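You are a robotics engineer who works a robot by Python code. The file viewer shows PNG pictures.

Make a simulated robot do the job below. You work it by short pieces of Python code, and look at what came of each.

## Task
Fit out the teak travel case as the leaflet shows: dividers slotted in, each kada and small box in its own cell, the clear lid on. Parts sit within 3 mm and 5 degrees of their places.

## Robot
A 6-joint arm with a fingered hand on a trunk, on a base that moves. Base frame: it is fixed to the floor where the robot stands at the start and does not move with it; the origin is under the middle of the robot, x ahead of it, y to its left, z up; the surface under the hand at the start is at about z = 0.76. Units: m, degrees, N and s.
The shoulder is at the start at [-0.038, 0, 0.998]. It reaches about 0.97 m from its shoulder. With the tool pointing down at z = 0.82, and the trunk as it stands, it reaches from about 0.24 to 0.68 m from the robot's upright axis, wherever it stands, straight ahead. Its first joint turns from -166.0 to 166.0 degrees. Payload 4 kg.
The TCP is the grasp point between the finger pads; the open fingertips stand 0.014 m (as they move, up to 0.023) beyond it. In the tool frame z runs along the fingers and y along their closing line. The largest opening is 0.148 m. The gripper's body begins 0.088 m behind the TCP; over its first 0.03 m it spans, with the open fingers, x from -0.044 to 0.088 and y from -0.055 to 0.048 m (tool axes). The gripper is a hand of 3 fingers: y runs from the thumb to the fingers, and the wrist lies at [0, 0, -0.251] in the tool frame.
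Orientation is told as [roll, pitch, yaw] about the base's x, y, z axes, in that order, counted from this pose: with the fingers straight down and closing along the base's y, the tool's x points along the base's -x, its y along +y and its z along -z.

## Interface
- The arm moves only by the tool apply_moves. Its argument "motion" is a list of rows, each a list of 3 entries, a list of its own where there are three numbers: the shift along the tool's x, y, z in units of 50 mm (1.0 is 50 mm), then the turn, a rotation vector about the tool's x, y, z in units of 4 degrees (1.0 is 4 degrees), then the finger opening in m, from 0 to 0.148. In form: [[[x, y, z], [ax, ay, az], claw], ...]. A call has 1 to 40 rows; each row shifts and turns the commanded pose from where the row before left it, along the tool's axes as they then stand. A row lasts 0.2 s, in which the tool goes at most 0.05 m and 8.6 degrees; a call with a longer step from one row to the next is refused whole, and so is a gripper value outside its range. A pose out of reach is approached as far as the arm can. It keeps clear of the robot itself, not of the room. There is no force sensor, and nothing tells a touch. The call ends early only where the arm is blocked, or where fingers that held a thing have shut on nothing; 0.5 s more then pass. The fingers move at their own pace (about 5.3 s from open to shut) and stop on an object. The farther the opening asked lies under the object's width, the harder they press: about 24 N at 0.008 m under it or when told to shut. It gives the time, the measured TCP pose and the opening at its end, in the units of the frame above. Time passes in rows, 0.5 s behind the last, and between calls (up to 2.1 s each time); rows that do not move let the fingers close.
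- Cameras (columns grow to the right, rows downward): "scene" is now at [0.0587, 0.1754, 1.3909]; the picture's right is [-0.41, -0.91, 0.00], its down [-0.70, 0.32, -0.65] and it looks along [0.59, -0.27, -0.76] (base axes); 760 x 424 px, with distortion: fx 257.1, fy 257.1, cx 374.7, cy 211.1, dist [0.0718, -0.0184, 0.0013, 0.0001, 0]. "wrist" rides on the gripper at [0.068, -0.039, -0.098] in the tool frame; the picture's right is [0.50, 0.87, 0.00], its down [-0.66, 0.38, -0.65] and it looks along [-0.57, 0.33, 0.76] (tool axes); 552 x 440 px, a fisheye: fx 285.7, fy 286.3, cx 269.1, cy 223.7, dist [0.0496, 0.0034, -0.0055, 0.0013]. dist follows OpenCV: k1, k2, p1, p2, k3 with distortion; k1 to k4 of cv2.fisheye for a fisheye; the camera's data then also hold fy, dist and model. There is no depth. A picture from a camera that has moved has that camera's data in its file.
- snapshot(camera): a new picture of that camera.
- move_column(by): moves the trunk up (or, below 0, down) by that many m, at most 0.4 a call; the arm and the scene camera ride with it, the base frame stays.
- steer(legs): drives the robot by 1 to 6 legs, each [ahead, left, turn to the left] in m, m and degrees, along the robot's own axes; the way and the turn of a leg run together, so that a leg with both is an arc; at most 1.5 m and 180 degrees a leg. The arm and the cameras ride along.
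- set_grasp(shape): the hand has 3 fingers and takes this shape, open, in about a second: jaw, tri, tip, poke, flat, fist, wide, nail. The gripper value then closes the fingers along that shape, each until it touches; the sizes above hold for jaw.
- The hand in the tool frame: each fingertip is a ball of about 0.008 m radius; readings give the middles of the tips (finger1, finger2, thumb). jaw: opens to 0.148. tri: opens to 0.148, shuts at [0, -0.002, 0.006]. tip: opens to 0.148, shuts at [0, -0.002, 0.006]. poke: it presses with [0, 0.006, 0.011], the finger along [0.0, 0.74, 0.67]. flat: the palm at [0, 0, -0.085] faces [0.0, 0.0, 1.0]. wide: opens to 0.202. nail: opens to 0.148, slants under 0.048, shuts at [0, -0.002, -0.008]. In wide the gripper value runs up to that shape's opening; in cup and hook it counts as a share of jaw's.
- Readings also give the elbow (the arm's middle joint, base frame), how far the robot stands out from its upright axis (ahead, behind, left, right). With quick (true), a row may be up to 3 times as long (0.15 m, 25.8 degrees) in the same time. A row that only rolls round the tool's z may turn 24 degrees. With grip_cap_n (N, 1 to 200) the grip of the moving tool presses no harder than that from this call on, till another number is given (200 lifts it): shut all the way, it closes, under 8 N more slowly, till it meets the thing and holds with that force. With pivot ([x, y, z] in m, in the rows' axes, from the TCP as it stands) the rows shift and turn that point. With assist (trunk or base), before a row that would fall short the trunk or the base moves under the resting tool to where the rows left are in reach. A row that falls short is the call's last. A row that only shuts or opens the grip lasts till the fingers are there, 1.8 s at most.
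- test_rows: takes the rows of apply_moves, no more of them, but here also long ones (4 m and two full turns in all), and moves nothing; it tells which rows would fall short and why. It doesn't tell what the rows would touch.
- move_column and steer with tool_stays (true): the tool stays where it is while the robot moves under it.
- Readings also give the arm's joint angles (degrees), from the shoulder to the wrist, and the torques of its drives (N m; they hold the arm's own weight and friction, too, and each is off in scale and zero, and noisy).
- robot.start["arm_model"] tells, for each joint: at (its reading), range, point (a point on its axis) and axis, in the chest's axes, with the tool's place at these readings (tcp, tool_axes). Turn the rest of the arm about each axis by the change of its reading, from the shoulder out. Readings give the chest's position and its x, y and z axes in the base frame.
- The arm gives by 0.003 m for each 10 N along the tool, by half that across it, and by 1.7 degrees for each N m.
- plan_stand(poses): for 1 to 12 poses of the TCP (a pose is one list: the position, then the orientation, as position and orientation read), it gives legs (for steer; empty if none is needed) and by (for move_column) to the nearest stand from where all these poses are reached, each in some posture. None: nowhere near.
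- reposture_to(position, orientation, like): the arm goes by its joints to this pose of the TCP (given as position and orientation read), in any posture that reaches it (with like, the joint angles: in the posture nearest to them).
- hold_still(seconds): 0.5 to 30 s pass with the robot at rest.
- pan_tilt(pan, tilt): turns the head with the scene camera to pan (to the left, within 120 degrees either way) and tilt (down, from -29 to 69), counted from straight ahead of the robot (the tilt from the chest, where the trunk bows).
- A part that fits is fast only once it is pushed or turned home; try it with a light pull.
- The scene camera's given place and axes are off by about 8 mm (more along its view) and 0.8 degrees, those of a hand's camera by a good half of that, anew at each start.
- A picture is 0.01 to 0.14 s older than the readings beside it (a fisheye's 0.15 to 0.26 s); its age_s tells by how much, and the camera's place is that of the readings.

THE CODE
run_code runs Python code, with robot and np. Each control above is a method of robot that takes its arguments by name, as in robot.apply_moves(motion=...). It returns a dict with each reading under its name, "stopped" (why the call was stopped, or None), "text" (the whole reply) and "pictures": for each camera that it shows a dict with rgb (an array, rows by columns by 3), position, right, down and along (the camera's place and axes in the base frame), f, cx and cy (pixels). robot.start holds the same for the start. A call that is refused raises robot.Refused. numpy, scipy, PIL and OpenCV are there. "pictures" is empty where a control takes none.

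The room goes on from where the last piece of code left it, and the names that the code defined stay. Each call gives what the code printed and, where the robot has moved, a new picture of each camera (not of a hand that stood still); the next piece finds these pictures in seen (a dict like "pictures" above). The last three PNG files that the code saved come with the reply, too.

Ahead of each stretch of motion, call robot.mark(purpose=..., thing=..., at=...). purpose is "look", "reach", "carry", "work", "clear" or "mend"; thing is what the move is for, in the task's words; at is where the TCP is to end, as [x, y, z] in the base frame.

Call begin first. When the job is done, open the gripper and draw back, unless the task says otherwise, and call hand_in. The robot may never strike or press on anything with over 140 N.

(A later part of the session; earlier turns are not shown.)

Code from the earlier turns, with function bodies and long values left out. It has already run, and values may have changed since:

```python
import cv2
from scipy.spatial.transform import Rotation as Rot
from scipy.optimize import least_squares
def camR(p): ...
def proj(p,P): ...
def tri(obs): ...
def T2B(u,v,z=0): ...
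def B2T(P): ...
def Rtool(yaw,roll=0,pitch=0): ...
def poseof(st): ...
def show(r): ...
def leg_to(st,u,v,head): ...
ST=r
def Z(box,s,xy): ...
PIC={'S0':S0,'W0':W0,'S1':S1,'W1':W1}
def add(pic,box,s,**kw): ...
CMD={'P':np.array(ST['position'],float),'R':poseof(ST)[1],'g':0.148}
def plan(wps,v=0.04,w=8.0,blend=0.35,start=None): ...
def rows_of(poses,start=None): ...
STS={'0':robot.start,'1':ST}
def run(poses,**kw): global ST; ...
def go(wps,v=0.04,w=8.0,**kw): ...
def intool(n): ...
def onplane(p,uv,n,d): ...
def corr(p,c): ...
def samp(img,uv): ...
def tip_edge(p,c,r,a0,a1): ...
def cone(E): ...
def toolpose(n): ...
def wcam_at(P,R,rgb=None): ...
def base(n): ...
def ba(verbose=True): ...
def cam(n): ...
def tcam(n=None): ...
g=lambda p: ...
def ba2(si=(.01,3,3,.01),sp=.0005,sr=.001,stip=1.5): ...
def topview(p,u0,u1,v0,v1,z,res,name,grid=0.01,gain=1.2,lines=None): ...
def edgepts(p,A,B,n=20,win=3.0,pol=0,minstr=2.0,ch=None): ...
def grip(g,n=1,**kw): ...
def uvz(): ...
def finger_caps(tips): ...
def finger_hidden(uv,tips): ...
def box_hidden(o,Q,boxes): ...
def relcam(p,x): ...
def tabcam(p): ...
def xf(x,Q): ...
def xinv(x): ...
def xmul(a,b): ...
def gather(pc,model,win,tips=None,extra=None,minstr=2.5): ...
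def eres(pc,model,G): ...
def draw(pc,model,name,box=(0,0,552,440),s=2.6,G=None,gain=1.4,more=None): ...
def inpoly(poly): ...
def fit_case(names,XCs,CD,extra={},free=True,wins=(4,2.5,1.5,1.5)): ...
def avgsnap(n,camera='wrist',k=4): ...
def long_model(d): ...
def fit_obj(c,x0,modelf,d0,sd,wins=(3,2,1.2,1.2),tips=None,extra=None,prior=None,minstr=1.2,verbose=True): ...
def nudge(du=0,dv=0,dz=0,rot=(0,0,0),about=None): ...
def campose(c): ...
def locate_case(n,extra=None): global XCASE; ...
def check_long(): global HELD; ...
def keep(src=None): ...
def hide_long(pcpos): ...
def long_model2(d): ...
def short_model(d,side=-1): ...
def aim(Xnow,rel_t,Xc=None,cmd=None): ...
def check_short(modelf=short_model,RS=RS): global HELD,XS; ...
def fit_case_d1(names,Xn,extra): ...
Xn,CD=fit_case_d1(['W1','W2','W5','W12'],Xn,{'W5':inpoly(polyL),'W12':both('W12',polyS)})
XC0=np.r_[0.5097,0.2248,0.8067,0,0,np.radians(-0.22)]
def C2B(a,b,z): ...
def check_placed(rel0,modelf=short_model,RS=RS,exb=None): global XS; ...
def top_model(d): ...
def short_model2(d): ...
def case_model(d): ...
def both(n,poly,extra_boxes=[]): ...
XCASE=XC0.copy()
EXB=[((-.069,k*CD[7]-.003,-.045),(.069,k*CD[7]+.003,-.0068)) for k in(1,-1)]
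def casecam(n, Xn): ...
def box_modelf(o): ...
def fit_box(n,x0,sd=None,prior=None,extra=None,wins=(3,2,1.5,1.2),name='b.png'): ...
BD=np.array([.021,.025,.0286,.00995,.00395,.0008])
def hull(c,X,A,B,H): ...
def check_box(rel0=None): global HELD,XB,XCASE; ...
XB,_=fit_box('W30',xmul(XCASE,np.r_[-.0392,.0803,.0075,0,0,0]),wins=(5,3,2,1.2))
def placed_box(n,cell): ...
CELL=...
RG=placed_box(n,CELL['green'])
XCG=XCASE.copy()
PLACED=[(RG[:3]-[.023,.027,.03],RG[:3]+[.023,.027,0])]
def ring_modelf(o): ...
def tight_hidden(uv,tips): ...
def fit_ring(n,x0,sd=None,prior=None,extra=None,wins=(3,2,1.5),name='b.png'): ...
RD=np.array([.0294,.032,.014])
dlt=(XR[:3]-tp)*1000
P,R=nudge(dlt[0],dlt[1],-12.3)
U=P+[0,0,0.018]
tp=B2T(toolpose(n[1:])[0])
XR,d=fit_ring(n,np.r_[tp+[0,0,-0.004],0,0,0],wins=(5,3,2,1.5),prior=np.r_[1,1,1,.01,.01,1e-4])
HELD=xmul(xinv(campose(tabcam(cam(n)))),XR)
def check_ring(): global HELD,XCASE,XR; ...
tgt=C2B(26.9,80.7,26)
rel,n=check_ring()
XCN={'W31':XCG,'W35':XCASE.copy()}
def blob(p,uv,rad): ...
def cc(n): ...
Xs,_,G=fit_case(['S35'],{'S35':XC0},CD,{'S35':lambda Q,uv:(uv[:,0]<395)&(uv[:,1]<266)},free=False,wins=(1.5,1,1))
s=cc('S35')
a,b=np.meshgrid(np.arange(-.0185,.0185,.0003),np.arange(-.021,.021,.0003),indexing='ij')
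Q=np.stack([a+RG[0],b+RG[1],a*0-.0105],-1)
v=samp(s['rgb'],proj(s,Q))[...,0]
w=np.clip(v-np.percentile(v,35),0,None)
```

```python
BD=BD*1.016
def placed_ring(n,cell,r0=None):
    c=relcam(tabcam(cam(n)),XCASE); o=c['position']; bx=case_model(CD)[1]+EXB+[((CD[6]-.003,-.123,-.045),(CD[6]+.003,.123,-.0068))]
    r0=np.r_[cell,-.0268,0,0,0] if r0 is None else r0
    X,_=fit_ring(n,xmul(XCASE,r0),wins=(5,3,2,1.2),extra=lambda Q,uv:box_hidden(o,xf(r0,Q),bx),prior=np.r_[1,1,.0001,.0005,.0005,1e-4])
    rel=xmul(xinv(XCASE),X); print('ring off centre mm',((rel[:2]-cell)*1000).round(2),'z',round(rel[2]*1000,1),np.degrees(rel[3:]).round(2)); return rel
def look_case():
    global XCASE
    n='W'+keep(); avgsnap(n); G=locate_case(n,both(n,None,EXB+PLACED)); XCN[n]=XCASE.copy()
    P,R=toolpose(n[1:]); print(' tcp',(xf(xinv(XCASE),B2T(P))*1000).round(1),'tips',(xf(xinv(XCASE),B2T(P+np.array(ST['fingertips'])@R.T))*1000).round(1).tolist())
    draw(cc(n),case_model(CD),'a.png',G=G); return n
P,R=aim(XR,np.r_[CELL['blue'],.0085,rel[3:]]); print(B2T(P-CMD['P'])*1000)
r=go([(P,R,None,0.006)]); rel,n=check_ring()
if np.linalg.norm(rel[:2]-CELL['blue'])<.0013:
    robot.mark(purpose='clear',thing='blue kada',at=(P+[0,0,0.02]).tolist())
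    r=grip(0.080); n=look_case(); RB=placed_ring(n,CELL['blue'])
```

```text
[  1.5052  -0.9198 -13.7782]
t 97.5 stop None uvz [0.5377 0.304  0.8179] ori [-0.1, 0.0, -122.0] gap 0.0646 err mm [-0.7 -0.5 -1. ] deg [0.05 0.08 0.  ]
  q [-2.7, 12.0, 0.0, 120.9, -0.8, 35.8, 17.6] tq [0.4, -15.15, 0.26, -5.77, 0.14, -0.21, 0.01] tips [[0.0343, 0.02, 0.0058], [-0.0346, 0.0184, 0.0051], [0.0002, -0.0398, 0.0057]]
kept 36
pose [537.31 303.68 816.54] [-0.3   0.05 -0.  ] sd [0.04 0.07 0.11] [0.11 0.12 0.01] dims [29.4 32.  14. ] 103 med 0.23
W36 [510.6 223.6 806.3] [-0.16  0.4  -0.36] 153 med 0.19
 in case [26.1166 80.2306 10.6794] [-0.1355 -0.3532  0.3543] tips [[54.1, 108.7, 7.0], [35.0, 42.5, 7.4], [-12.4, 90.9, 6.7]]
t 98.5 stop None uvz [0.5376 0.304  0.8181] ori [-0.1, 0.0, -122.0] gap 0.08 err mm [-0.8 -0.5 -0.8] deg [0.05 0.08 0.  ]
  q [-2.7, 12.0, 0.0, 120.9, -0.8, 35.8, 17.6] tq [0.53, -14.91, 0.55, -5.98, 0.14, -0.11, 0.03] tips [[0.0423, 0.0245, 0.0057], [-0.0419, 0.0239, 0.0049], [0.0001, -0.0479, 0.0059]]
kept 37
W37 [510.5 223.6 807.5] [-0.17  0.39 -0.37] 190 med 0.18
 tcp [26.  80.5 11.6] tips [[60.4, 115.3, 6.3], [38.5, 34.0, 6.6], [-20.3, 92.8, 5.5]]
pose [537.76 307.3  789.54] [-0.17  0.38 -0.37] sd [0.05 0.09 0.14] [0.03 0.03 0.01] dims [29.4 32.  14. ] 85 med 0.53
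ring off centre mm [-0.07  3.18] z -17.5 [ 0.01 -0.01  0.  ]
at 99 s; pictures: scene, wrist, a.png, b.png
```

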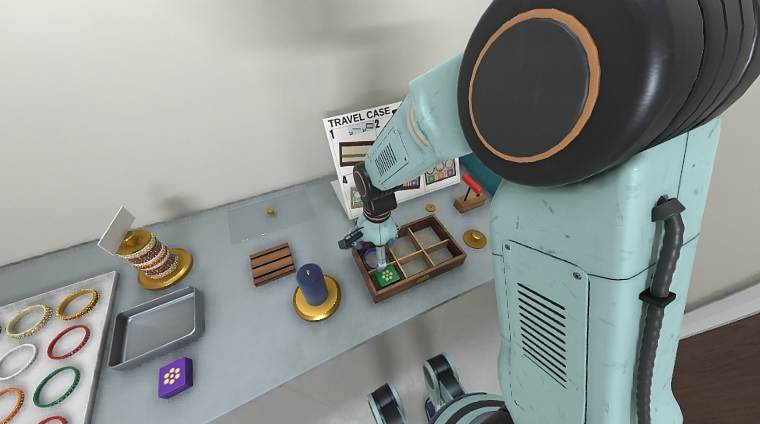

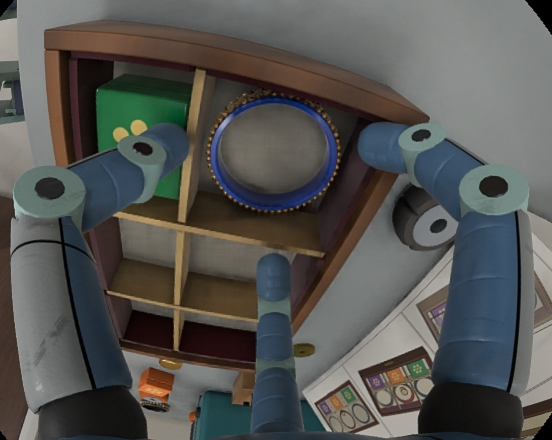

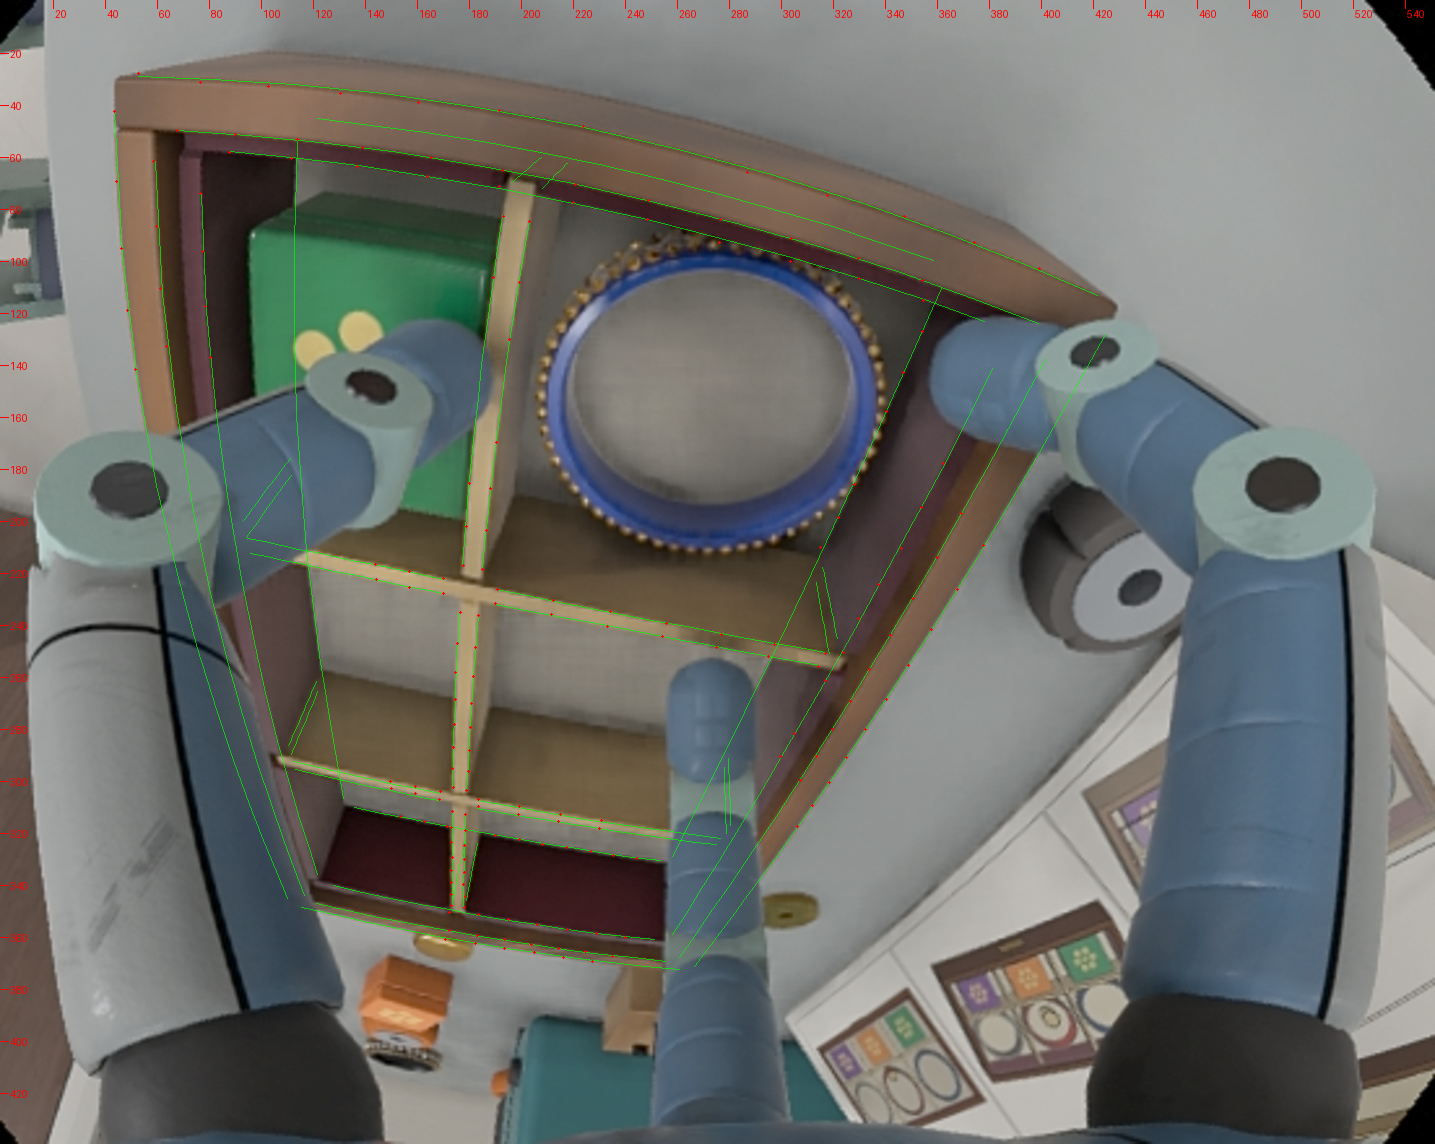

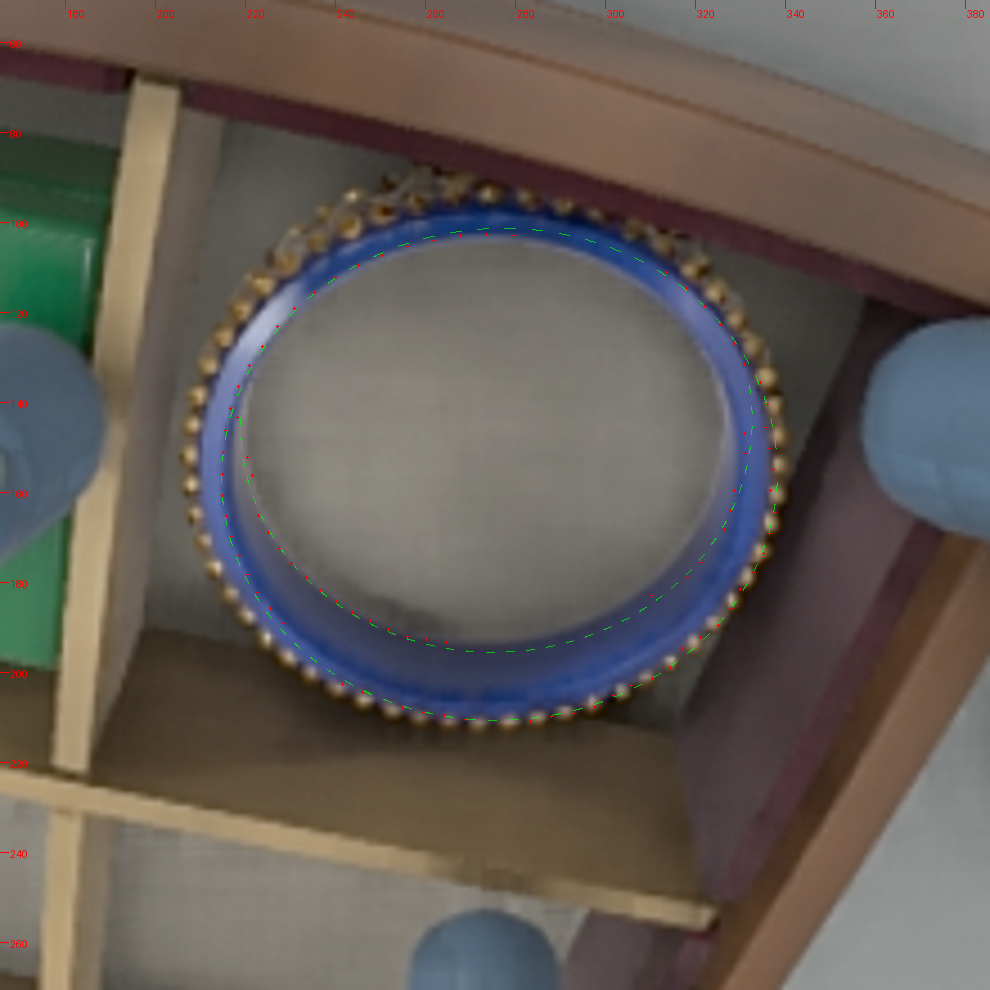

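```python
def placed_ring(n,cell,ztop=-.0268,name='b.png'):
    c=cc(n); o=c['position']; bx=case_model(CD)[1]+EXB+[((CD[6]-.003,-.123,-.045),(CD[6]+.003,.123,-.0068))]; tips=STS[n[1:]]['fingertips']
    def model(x):
        S=[]; oo=o[:2]-cell
        for a in np.arange(90)*np.pi/45:
            e=np.array([np.cos(a),np.sin(a),0]); t=np.array([-e[1],e[0],0])*.001
            p=np.r_[x[:2],ztop-.0005]+x[2]*e
            if e[:2]@oo<RD[0]: p[2]=-CD[5]+.0005
            S.append((p,p+t,1))
        return S,bx
    best=None; A=np.array([s[0] for s in model(np.r_[cell,RD[0]-.001])[0]]); B=np.array([s[0] for s in model(np.r_[cell,RD[0]+.001])[0]])
    ok=~box_hidden(o,B,bx)
    if n[0]=='W': ok&=~tight_hidden(proj(c,A),tips)
    for da in np.arange(-.005,.0051,.0005):
        for db in np.arange(-.005,.0051,.0005):
            d=np.array([da,db,0]); sc=np.clip(samp(c['rgb'],proj(c,A[ok]+d))[:,1]-samp(c['rgb'],proj(c,B[ok]+d))[:,1],-30,30).sum()
            if best is None or sc>best[0]: best=(sc,d)
    x=np.r_[cell+best[1][:2],RD[0]]
    for win in(2,1.5,1.2):
        G=gather(c,model(x),win,None,(lambda Q,uv:tight_hidden(uv,tips)) if n[0]=='W' else None); s=least_squares(lambda x:eres(c,model(x),G)/.25,x,x_scale=1e-3,loss='cauchy',f_scale=2); x=s.x
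    print('ring off centre mm',((x[:2]-cell)*1000).round(2),'R',round(x[2]*1000,2),len(G[0]),'med',np.median(np.abs(s.fun))*.25)
    u,v=proj(c,np.r_[x[:2],ztop]); draw(c,model(x),name,box=(max(0,int(u)-100),max(0,int(v)-100),int(u)+100,int(v)+100),s=4.5,G=G); return x
RB=placed_ring('W37',CELL['blue'])
```

```text
ring off centre mm [1.1  1.73] R 29.11 66 med 0.4022919428508983
at 99 s; pictures: b.png
```

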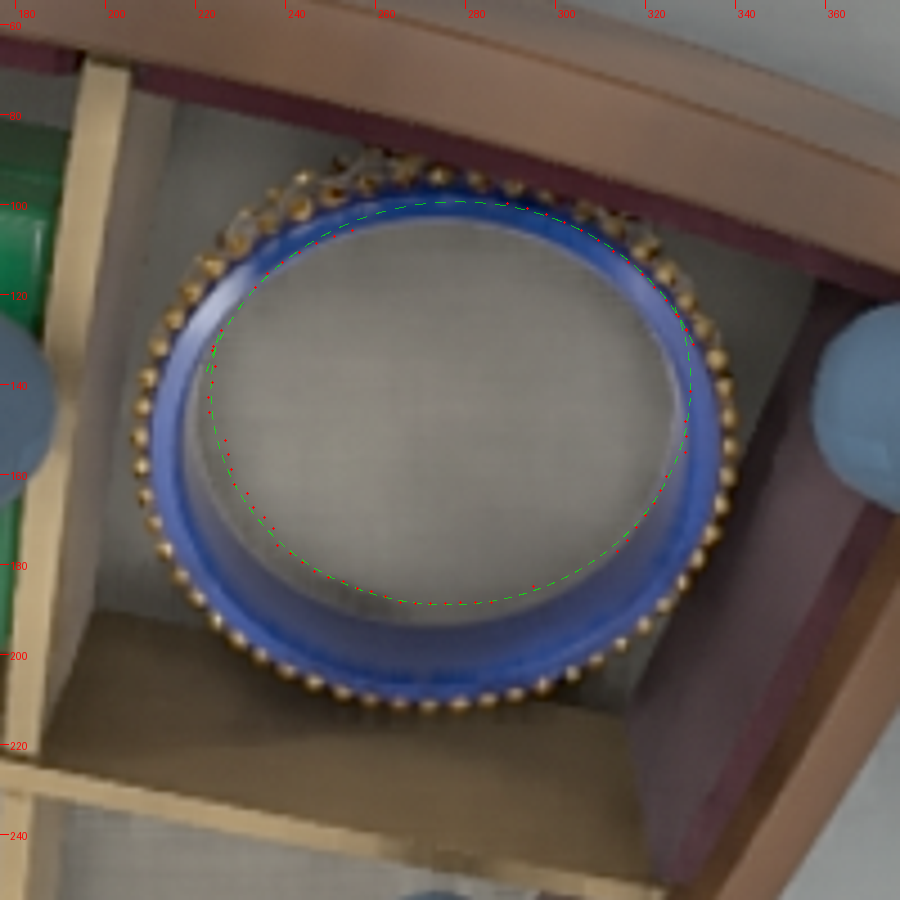

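```python
def placed_ring(n,cell,ch,ztop=-.0268,name='b.png'):
    c=cc(n); o=c['position']; bx=case_model(CD)[1]+EXB+[((CD[6]-.003,-.123,-.045),(CD[6]+.003,.123,-.0068))]; tips=STS[n[1:]]['fingertips']; ch=np.array(ch,float)
    def model(x):
        S=[]; oo=o[:2]-cell
        for a in np.arange(90)*np.pi/45:
            e=np.array([np.cos(a),np.sin(a),0]); t=np.array([-e[1],e[0],0])*.001
            p=np.r_[x[:2],ztop-.0005]+x[2]*e
            if e[:2]@oo<RD[0]: p[2]=-CD[5]+.0005
            S.append((p,p+t,1))
        return S,bx
    best=None; A=np.array([s[0] for s in model(np.r_[cell,RD[0]-.001])[0]]); B=np.array([s[0] for s in model(np.r_[cell,RD[0]+.001])[0]])
    ok=~box_hidden(o,B,bx)
    if n[0]=='W': ok&=~tight_hidden(proj(c,A),tips)
    for da in np.arange(-.006,.0061,.0005):
        for db in np.arange(-.006,.0061,.0005):
            d=np.array([da,db,0]); sc=np.clip((samp(c['rgb'],proj(c,B[ok]+d))-samp(c['rgb'],proj(c,A[ok]+d)))@ch,-40,40).sum()
            if best is None or sc>best[0]: best=(sc,d)
    x=np.r_[cell+best[1][:2],RD[0]]; print('coarse',best[1]*1000)
    for win in(1.5,1.2):
        G=gather(c,model(x),win,None,(lambda Q,uv:tight_hidden(uv,tips)) if n[0]=='W' else None); s=least_squares(lambda x:eres(c,model(x),G)/.25,x,x_scale=1e-3,loss='cauchy',f_scale=2); x=s.x
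    print('ring off centre mm',((x[:2]-cell)*1000).round(2),'R',round(x[2]*1000,2),len(G[0]),'med',np.median(np.abs(s.fun))*.25)
    u,v=proj(c,np.r_[x[:2],ztop]); draw(c,model(x),name,box=(max(0,int(u)-100),max(0,int(v)-100),int(u)+100,int(v)+100),s=4.5,G=G); return x
CH={'blue':(-.5,-.5,1),'red':(1,-.5,-.5),'black':(-.4,-.4,-.2)}
RB=placed_ring('W37',CELL['blue'],CH['blue'])
```

```text
coarse [ 0.  -1.5  0. ]
ring off centre mm [-0.36 -1.36] R 29.97 82 med 0.15585416594645776
at 99 s; pictures: b.png
```

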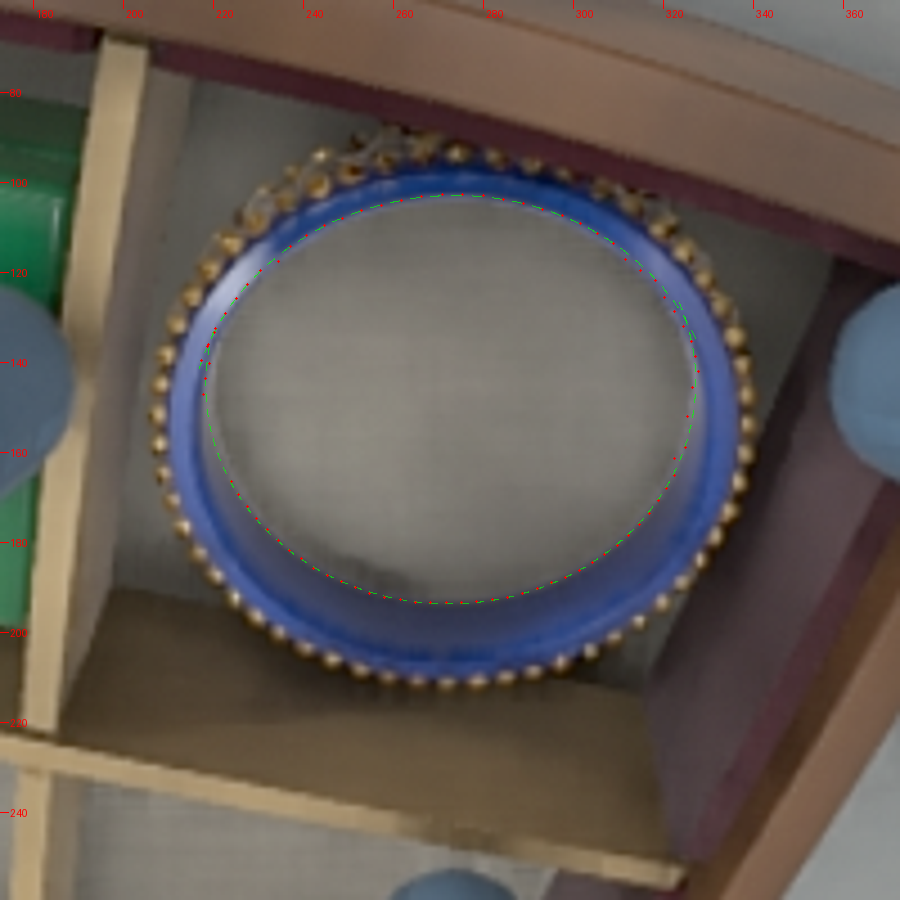

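```python
RD=np.array([.0298,.032,.0142])
robot.mark(purpose='work',thing='green box',at=nudge(-14,-14.4,-7.5)[0].tolist())
ps=plan([(*nudge(-10.9,-15.6,-1),None,0.01),(*nudge(-10.9,-15.6,-7.5),None,0.003)])
ps+=[(*nudge(-10.9,-15.6,-7.5),0.08)]+[(*nudge(-10.9-3.1*k/3,-15.6+1.2*k/3,-7.5),0.08) for k in(1,2,3)]
r=run(ps); n=look_case()
def placed_box(n,cell,r0=None,name='b.png'):
    c=cc(n); o=c['position']; bx=case_model(CD)[1]+EXB+[((CD[6]-.003,-.123,-.045),(CD[6]+.003,.123,-.0068))]; tips=STS[n[1:]]['fingertips']; zt=-.0117
    X=lambda x:np.r_[x[:2],zt,0,0,x[2]]
    hid=lambda Q:box_hidden(o,Q,bx)|(tight_hidden(proj(c,Q),tips) if n[0]=='W' else False)
    E=np.array([[np.cos(a),np.sin(a),0] for a in np.arange(10)*np.pi/5]); Cn=np.array([[BD[3]*np.sin(k*np.pi/3),BD[3]*np.cos(k*np.pi/3),BD[5]] for k in range(6)])
    A=(Cn[:,None]+E*(BD[4]-.001)).reshape(-1,3); B=(Cn[:,None]+E*(BD[4]+.001)).reshape(-1,3); best=None
    ok=~hid(xf(X(np.r_[cell,0]),B))
    for da in np.arange(-.005,.0051,.0005):
        for db in np.arange(-.006,.0061,.0005):
            x=np.r_[cell+[da,db],0]; sc=(samp(c['rgb'],proj(c,xf(X(x),A[ok])))[:,:2].min(1)-samp(c['rgb'],proj(c,xf(X(x),B[ok])))[:,:2].min(1)).sum()
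            if best is None or sc>best[0]: best=(sc,x)
    x=best[1] if r0 is None else r0; M=box_modelf(o-np.r_[cell,zt])(BD)
    for win in(2.5,1.5,1.2):
        G=gather(relcam(c,X(x)),M,win,None,lambda Q,uv:hid(xf(X(x),Q))|(Q[:,2]<-.002)); s=least_squares(lambda x:eres(relcam(c,X(x)),M,G)/.25,x,x_scale=1e-3,loss='cauchy',f_scale=2); x=s.x
    print('box off centre mm',((x[:2]-cell)*1000).round(2),'yaw',np.degrees(x[2]).round(2),len(G[0]),'med',np.median(np.abs(s.fun))*.25)
    u,v=proj(c,np.r_[x[:2],zt]); draw(relcam(c,X(x)),M,name,box=(max(0,int(u)-100),max(0,int(v)-100),int(u)+100,int(v)+100),s=4.5,G=G); return X(x)
RG=placed_box(n,CELL['green'])
```

```text
t 101.1 stop None uvz [0.5246 0.2901 0.8125] ori [-0.3, 0.1, -121.9] gap 0.0786 err mm [ 0.2 -0.   1.1] deg [0.24 0.2  0.1 ]
  q [-0.4, 11.3, 0.0, 123.7, 0.0, 34.0, 14.7] tq [0.58, -12.81, 0.45, -4.74, 0.24, -0.07, -0.01] tips [[0.0403, 0.0237, 0.0063], [-0.0419, 0.0239, 0.0049], [-0.0005, -0.0467, 0.0061]]
kept 38
W38 [511.7 224.1 806.9] [-0.    0.43 -0.25] 216 med 0.16
 tcp [12.2 65.5  5.2] tips [[45.3, 98.5, -0.9], [24.7, 19.0, 0.2], [-33.1, 76.9, -1.0]]
box off centre mm [ 1.56 -0.4 ] yaw 0.17 34 med 0.2086129153463273
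at 101 s; pictures: scene, wrist, a.png, b.png
```

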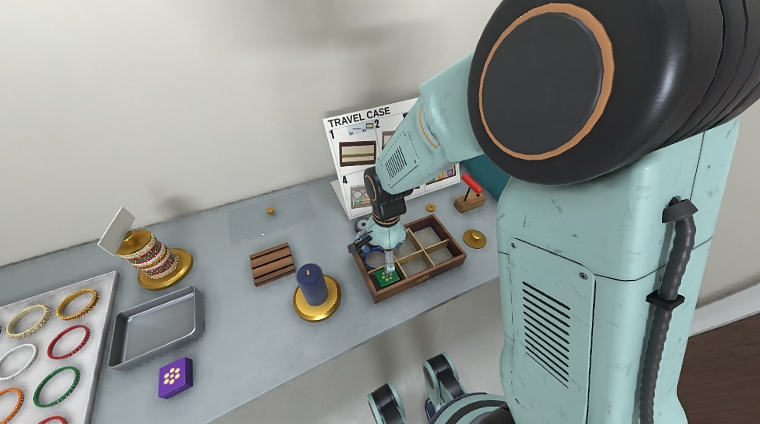

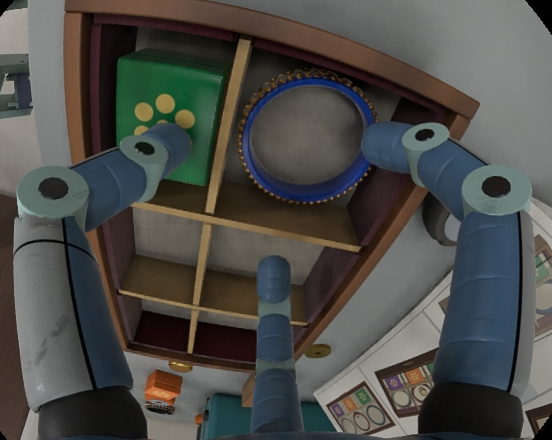

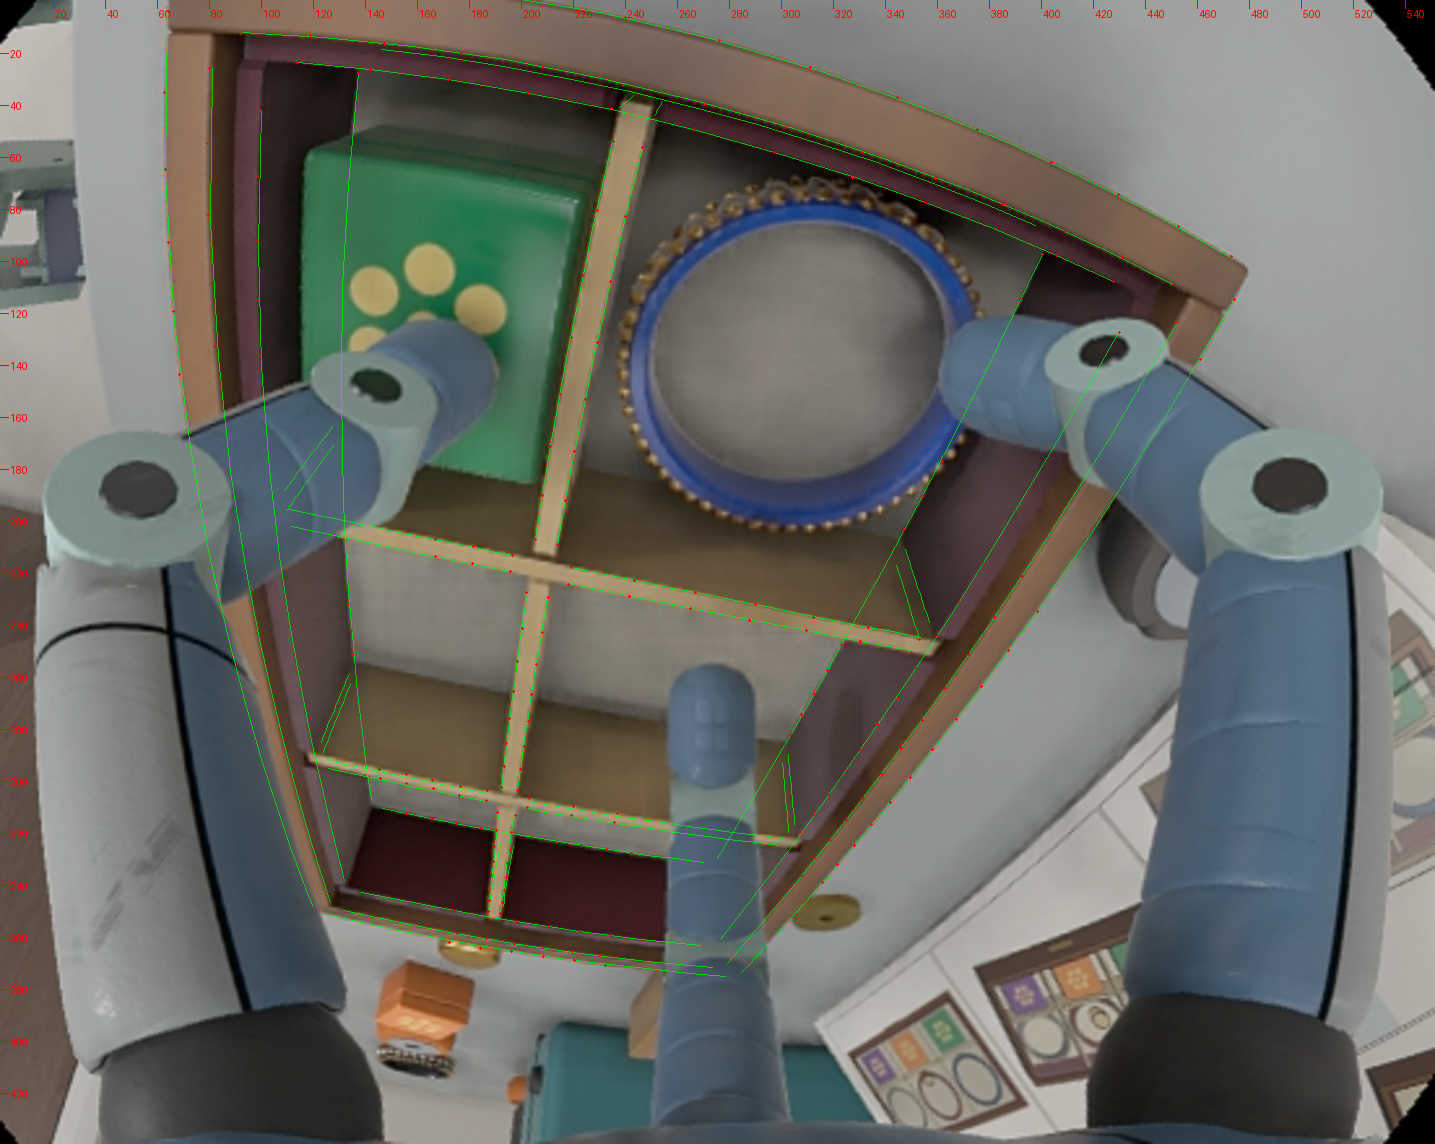

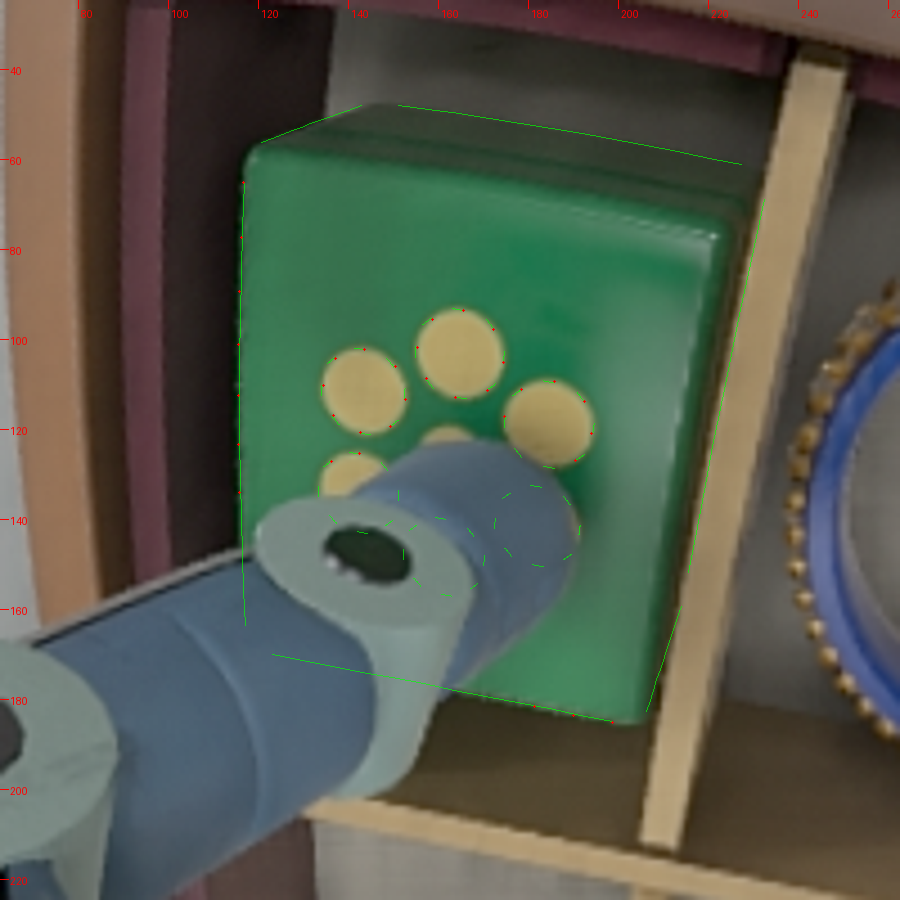

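```python
r=run([(*nudge(-0.9,0.25,0),0.08),(*nudge(-1.8,0.5,0),0.08)]); n=look_case(); RG=placed_box(n,CELL['green'])
PLACED=[(RG[:3]-[.023,.027,.03],RG[:3]+[.023,.027,0]),(np.r_[CELL['blue']-.035,-.041],np.r_[CELL['blue']+.035,-.026])]
assert np.linalg.norm(RG[:2]-CELL['green'])<.0015
robot.mark(purpose='reach',thing='purple box',at=T2B(0.471,0.790,0.789).tolist())
P=CMD['P']
wp=[(P+[0,0,0.02],None,0.08,0.015),(T2B(0.52,0.305,0.885),Rtool(-126),0.073,0.035),(T2B(0.51,0.37,0.935),Rtool(-137),None,0.04),(T2B(0.488,0.60,0.935),Rtool(-168),None,0.046),(T2B(0.472,0.78,0.865),Rtool(-196),None,0.042),(T2B(0.471,0.790,0.83),Rtool(-196.3),None,0.02)]
print(robot.test_rows(motion=rows_of(plan(wp)))['text'])
r=go(wp)
n='W'+keep(); avgsnap(n); tp=B2T(toolpose(n[1:])[0]); print(tp)
topview(cam(n),0.41,0.56,0.70,0.86,0.7864,0.00014,'a.png')
```

```text
t 101.7 stop None uvz [0.523  0.2904 0.8112] ori [-0.4, 0.0, -121.9] gap 0.0791 err mm [ 0.4 -0.2 -0.2] deg [0.21 0.34 0.1 ]
  q [-0.5, 11.4, 0.0, 123.7, 0.0, 33.9, 14.7] tq [0.35, -12.14, 0.48, -4.0, 0.32, 0.05, -0.02] tips [[0.0403, 0.0237, 0.0063], [-0.0419, 0.0239, 0.0049], [-0.0005, -0.0467, 0.0061]]
kept 39
W39 [510.9 224.3 806.5] [-0.09  0.48 -0.23] 215 med 0.18
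 tcp [12.1 65.6  4.8] tips [[45.2, 98.6, -1.3], [24.6, 19.0, -0.3], [-33.2, 77.0, -1.3]]
box off centre mm [ 1.38 -0.26] yaw 0.18 34 med 0.14187448317098802
every row is in reach
fingertips at the last pose, as now bent (base frame): [[0.714, 0.583, 0.823], [0.634, 0.606, 0.824], [0.695, 0.663, 0.823]]
t 105.8 stop None uvz [0.471  0.7904 0.8295] ori [0.2, 0.2, 163.6] gap 0.0728 err mm [-0.   0.4 -0.5] deg [-0.25 -0.14 -0.1 ]
  q [-57.6, 39.8, 0.0, 76.0, -11.6, 58.7, 152.0] tq [-2.55, -22.94, 0.57, -7.21, 0.1, -0.27, -0.05] tips [[0.0382, 0.0221, 0.0058], [-0.039, 0.0221, 0.0065], [-0.0006, -0.0442, 0.0053]]
kept 40
[0.471  0.7902 0.83  ]
at 106 s; pictures: scene, wrist, b.png, a.png
```

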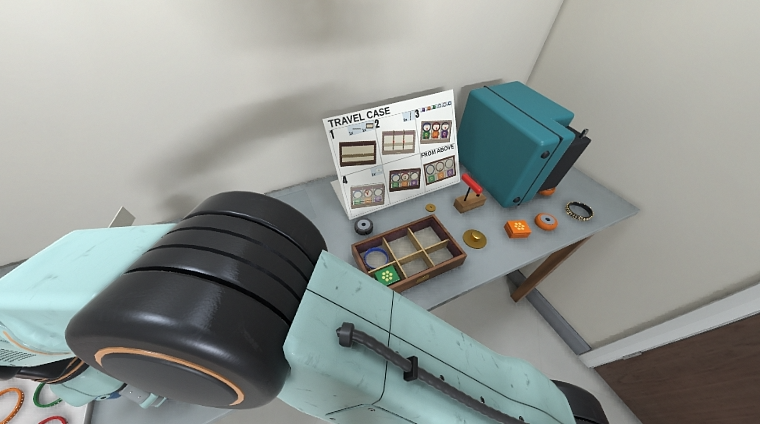

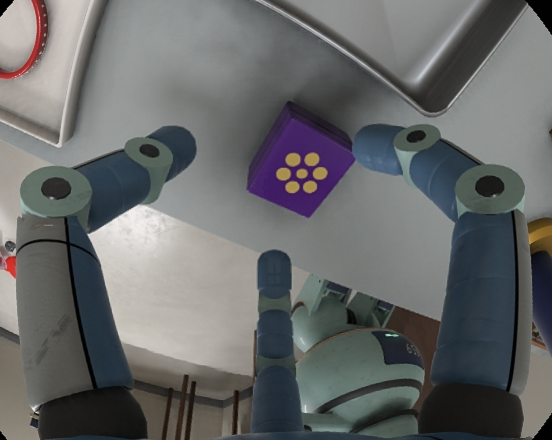

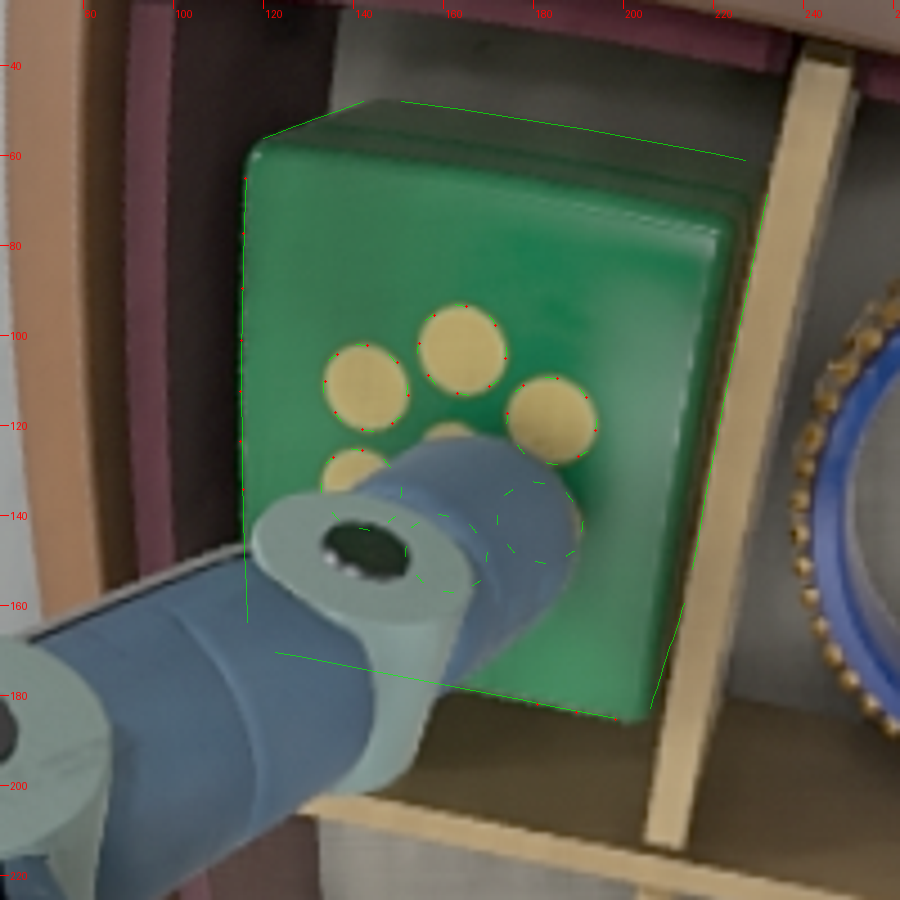

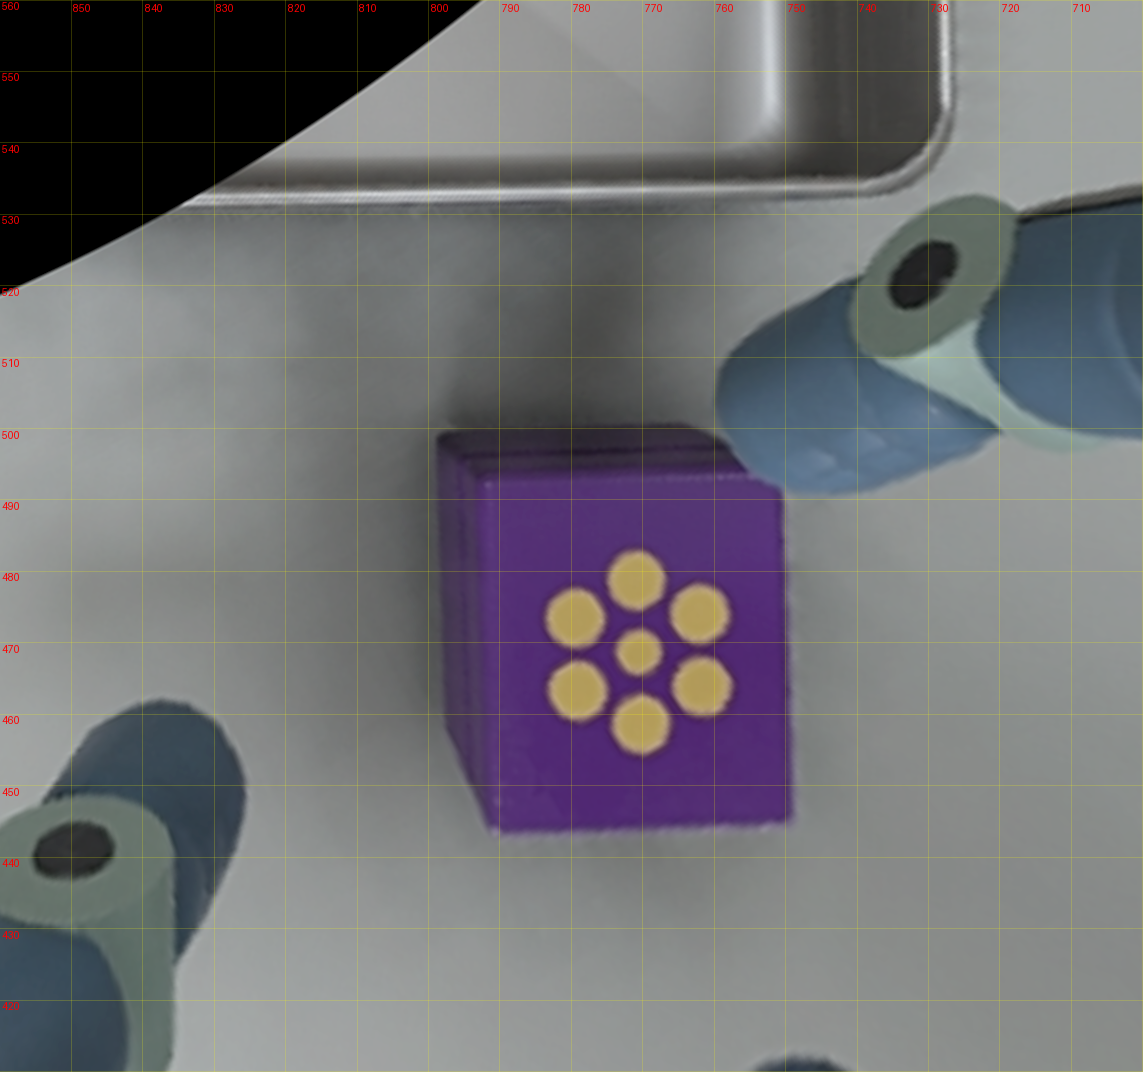

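```python
def pick_box(n,x0,name):
    global HELD,XB
    tP,tR=toolpose(n[1:]); X,_=fit_box(n,x0,wins=(4,3,2,1.2),prior=np.r_[1,1,1,.002,.002,1])
    o=tabcam(cam(n))['position']; ctr=o+(X[:3]-o)/1.016
    ax=T2B(*Rot.from_rotvec(X[3:]).apply([1,0,0])); dy=np.degrees(np.arctan2(np.cross(tR[:,1],ax)[2],tR[:,1]@ax))
    d=(ctr-B2T(ax)*0.0195+[0,0,0.002]-B2T(tP))*1000; print('move',d,dy); assert np.abs(d[:2]).max()<8 and abs(dy)<6
    P,R=nudge(*d,(0,0,dy)); robot.mark(purpose='reach',thing=name+' box',at=P.tolist())
    ps=plan([(*nudge(d[0],d[1],-20,(0,0,dy)),0.073,0.015),(P,R,0.073,0.010)])
    run(ps+[(P,R,0.073),(P,R,0.055),(P,R,0.055)])
    robot.mark(purpose='carry',thing=name+' box',at=C2B(-62,CELL[name][1]*1000,10).tolist())
    go([(P+[0,0,0.015],None,None,0.008)])
    n='W'+keep(); avgsnap(n); tP,tR=toolpose(n[1:])
    XB,_=fit_box(n,np.r_[B2T(tP+tR@[-.001,.017,.0028]),X[3:]],wins=(6,4,2,1.5,1.2)); HELD=xmul(xinv(campose(tabcam(cam(n)))),XB)
    q=tR.T@(T2B(*XB[:3])-tP)*1000; print('in tool',q); return q
q=pick_box(n,np.r_[0.4678,0.7696,0.7843,0,0,np.radians(-88.3)],'purple')
```

```text
pose [468.74 770.66 785.62] [  0.25   0.07 -88.09] sd [0.08 0.07 0.16] [0.17 0.11 0.11] dims [21.34 25.4  29.06 10.11  4.01  0.81] 96 med 0.12
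move [ -1.9271   0.8236 -40.1377] 1.3105778025495516
t 108.7 stop None uvz [0.4698 0.7895 0.7914] ori [0.2, 0.3, 165.1] gap 0.0565 err mm [ 0.7 -1.4  1.5] deg [-0.27 -0.24  0.09]
  q [-57.2, 42.6, 0.0, 77.6, -12.2, 54.1, 151.1] tq [-2.7, -22.59, 0.59, -7.03, 0.14, -0.18, 0.02] tips [[0.0317, 0.0186, 0.0062], [-0.0326, 0.0189, 0.0059], [0.0001, -0.0349, 0.0051]]
t 110.0 stop None uvz [0.4687 0.79   0.8049] ori [0.1, 0.3, 165.1] gap 0.0567 err mm [-0.4 -0.9  0. ] deg [-0.17 -0.26  0.09]
  q [-57.4, 41.4, 0.0, 77.4, -12.0, 55.6, 150.9] tq [-2.62, -22.62, 0.76, -7.74, 0.13, -0.11, -0.02] tips [[0.0322, 0.018, 0.0066], [-0.0321, 0.0178, 0.0059], [0.0001, -0.0349, 0.0051]]
kept 41
pose [469.11 771.25 801.91] [  0.33   1.23 -87.56] sd [0.07 0.07 0.12] [0.14 0.17 0.1 ] dims [21.34 25.4  29.06 10.11  4.01  0.81] 85 med 0.11
in tool [-0.7421 18.2316  2.4533]
at 110 s; pictures: scene, wrist, b.png
```

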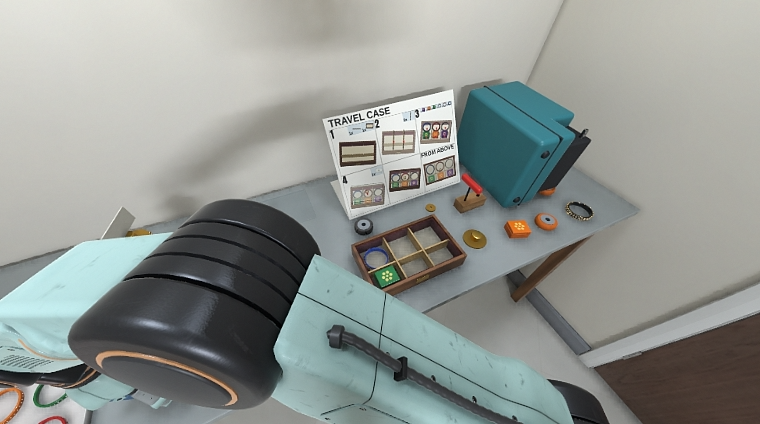

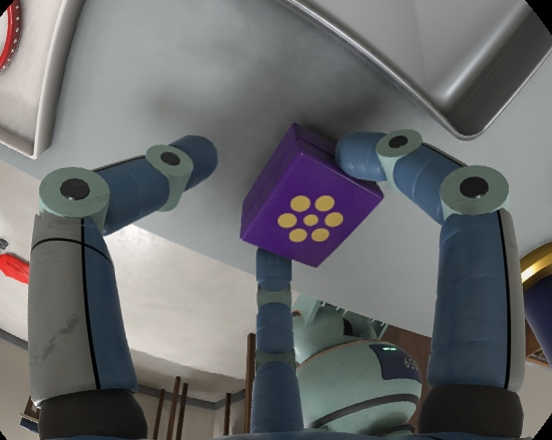

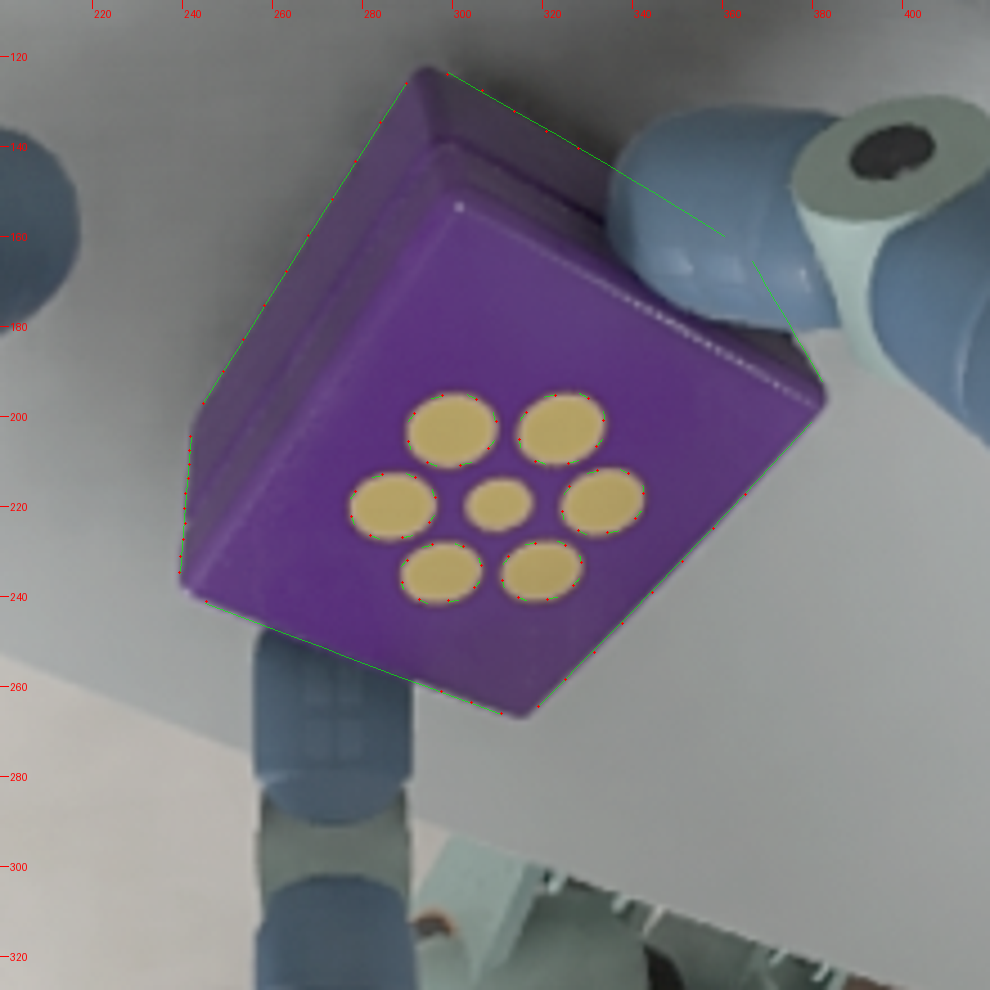

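```python
tgt=C2B(-59.5,-80.2,34)
r=go([(T2B(0.468,0.77,0.86),None,None,0.028),(T2B(0.455,0.60,0.94),Rtool(-168),None,0.04),(T2B(0.448,0.38,0.94),Rtool(-136),None,0.044),(tgt+T2B(0,0.015,0.025),Rtool(-107.7),None,0.038),(tgt,None,None,0.015)])
rel,n=check_box()
```

```text
t 114.9 stop None uvz [0.4484 0.1442 0.8377] ori [0.1, 0.2, -107.8] gap 0.0558 err mm [-1.5 -0.6 -3. ] deg [ 0.16 -0.16 -0.1 ]
  q [25.3, 4.1, 0.0, 130.7, 8.8, 35.2, -31.9] tq [0.87, -12.13, 0.67, -5.44, 0.08, -0.18, 0.06] tips [[0.0314, 0.0171, 0.0064], [-0.0308, 0.0179, 0.0064], [0.0001, -0.0349, 0.0051]]
kept 42
pose [467.47 142.35 835.18] [-0.16  1.34 -0.2 ] sd [0.07 0.08 0.13] [0.16 0.13 0.11] dims [21.34 25.4  29.06 10.11  4.01  0.81] 78 med 0.12
W42 [509.5 224.3 804.6] [-0.34 -0.06 -0.51] 121 med 0.18
 in case [-41.2958 -82.5313  30.1603] [0.168  1.3933 0.3144] tips [[-42.4, -50.0, 26.8], [-41.9, -112.2, 26.2], [-94.6, -81.1, 27.8]]
at 115 s; pictures: scene, wrist, b.png, a.png
```

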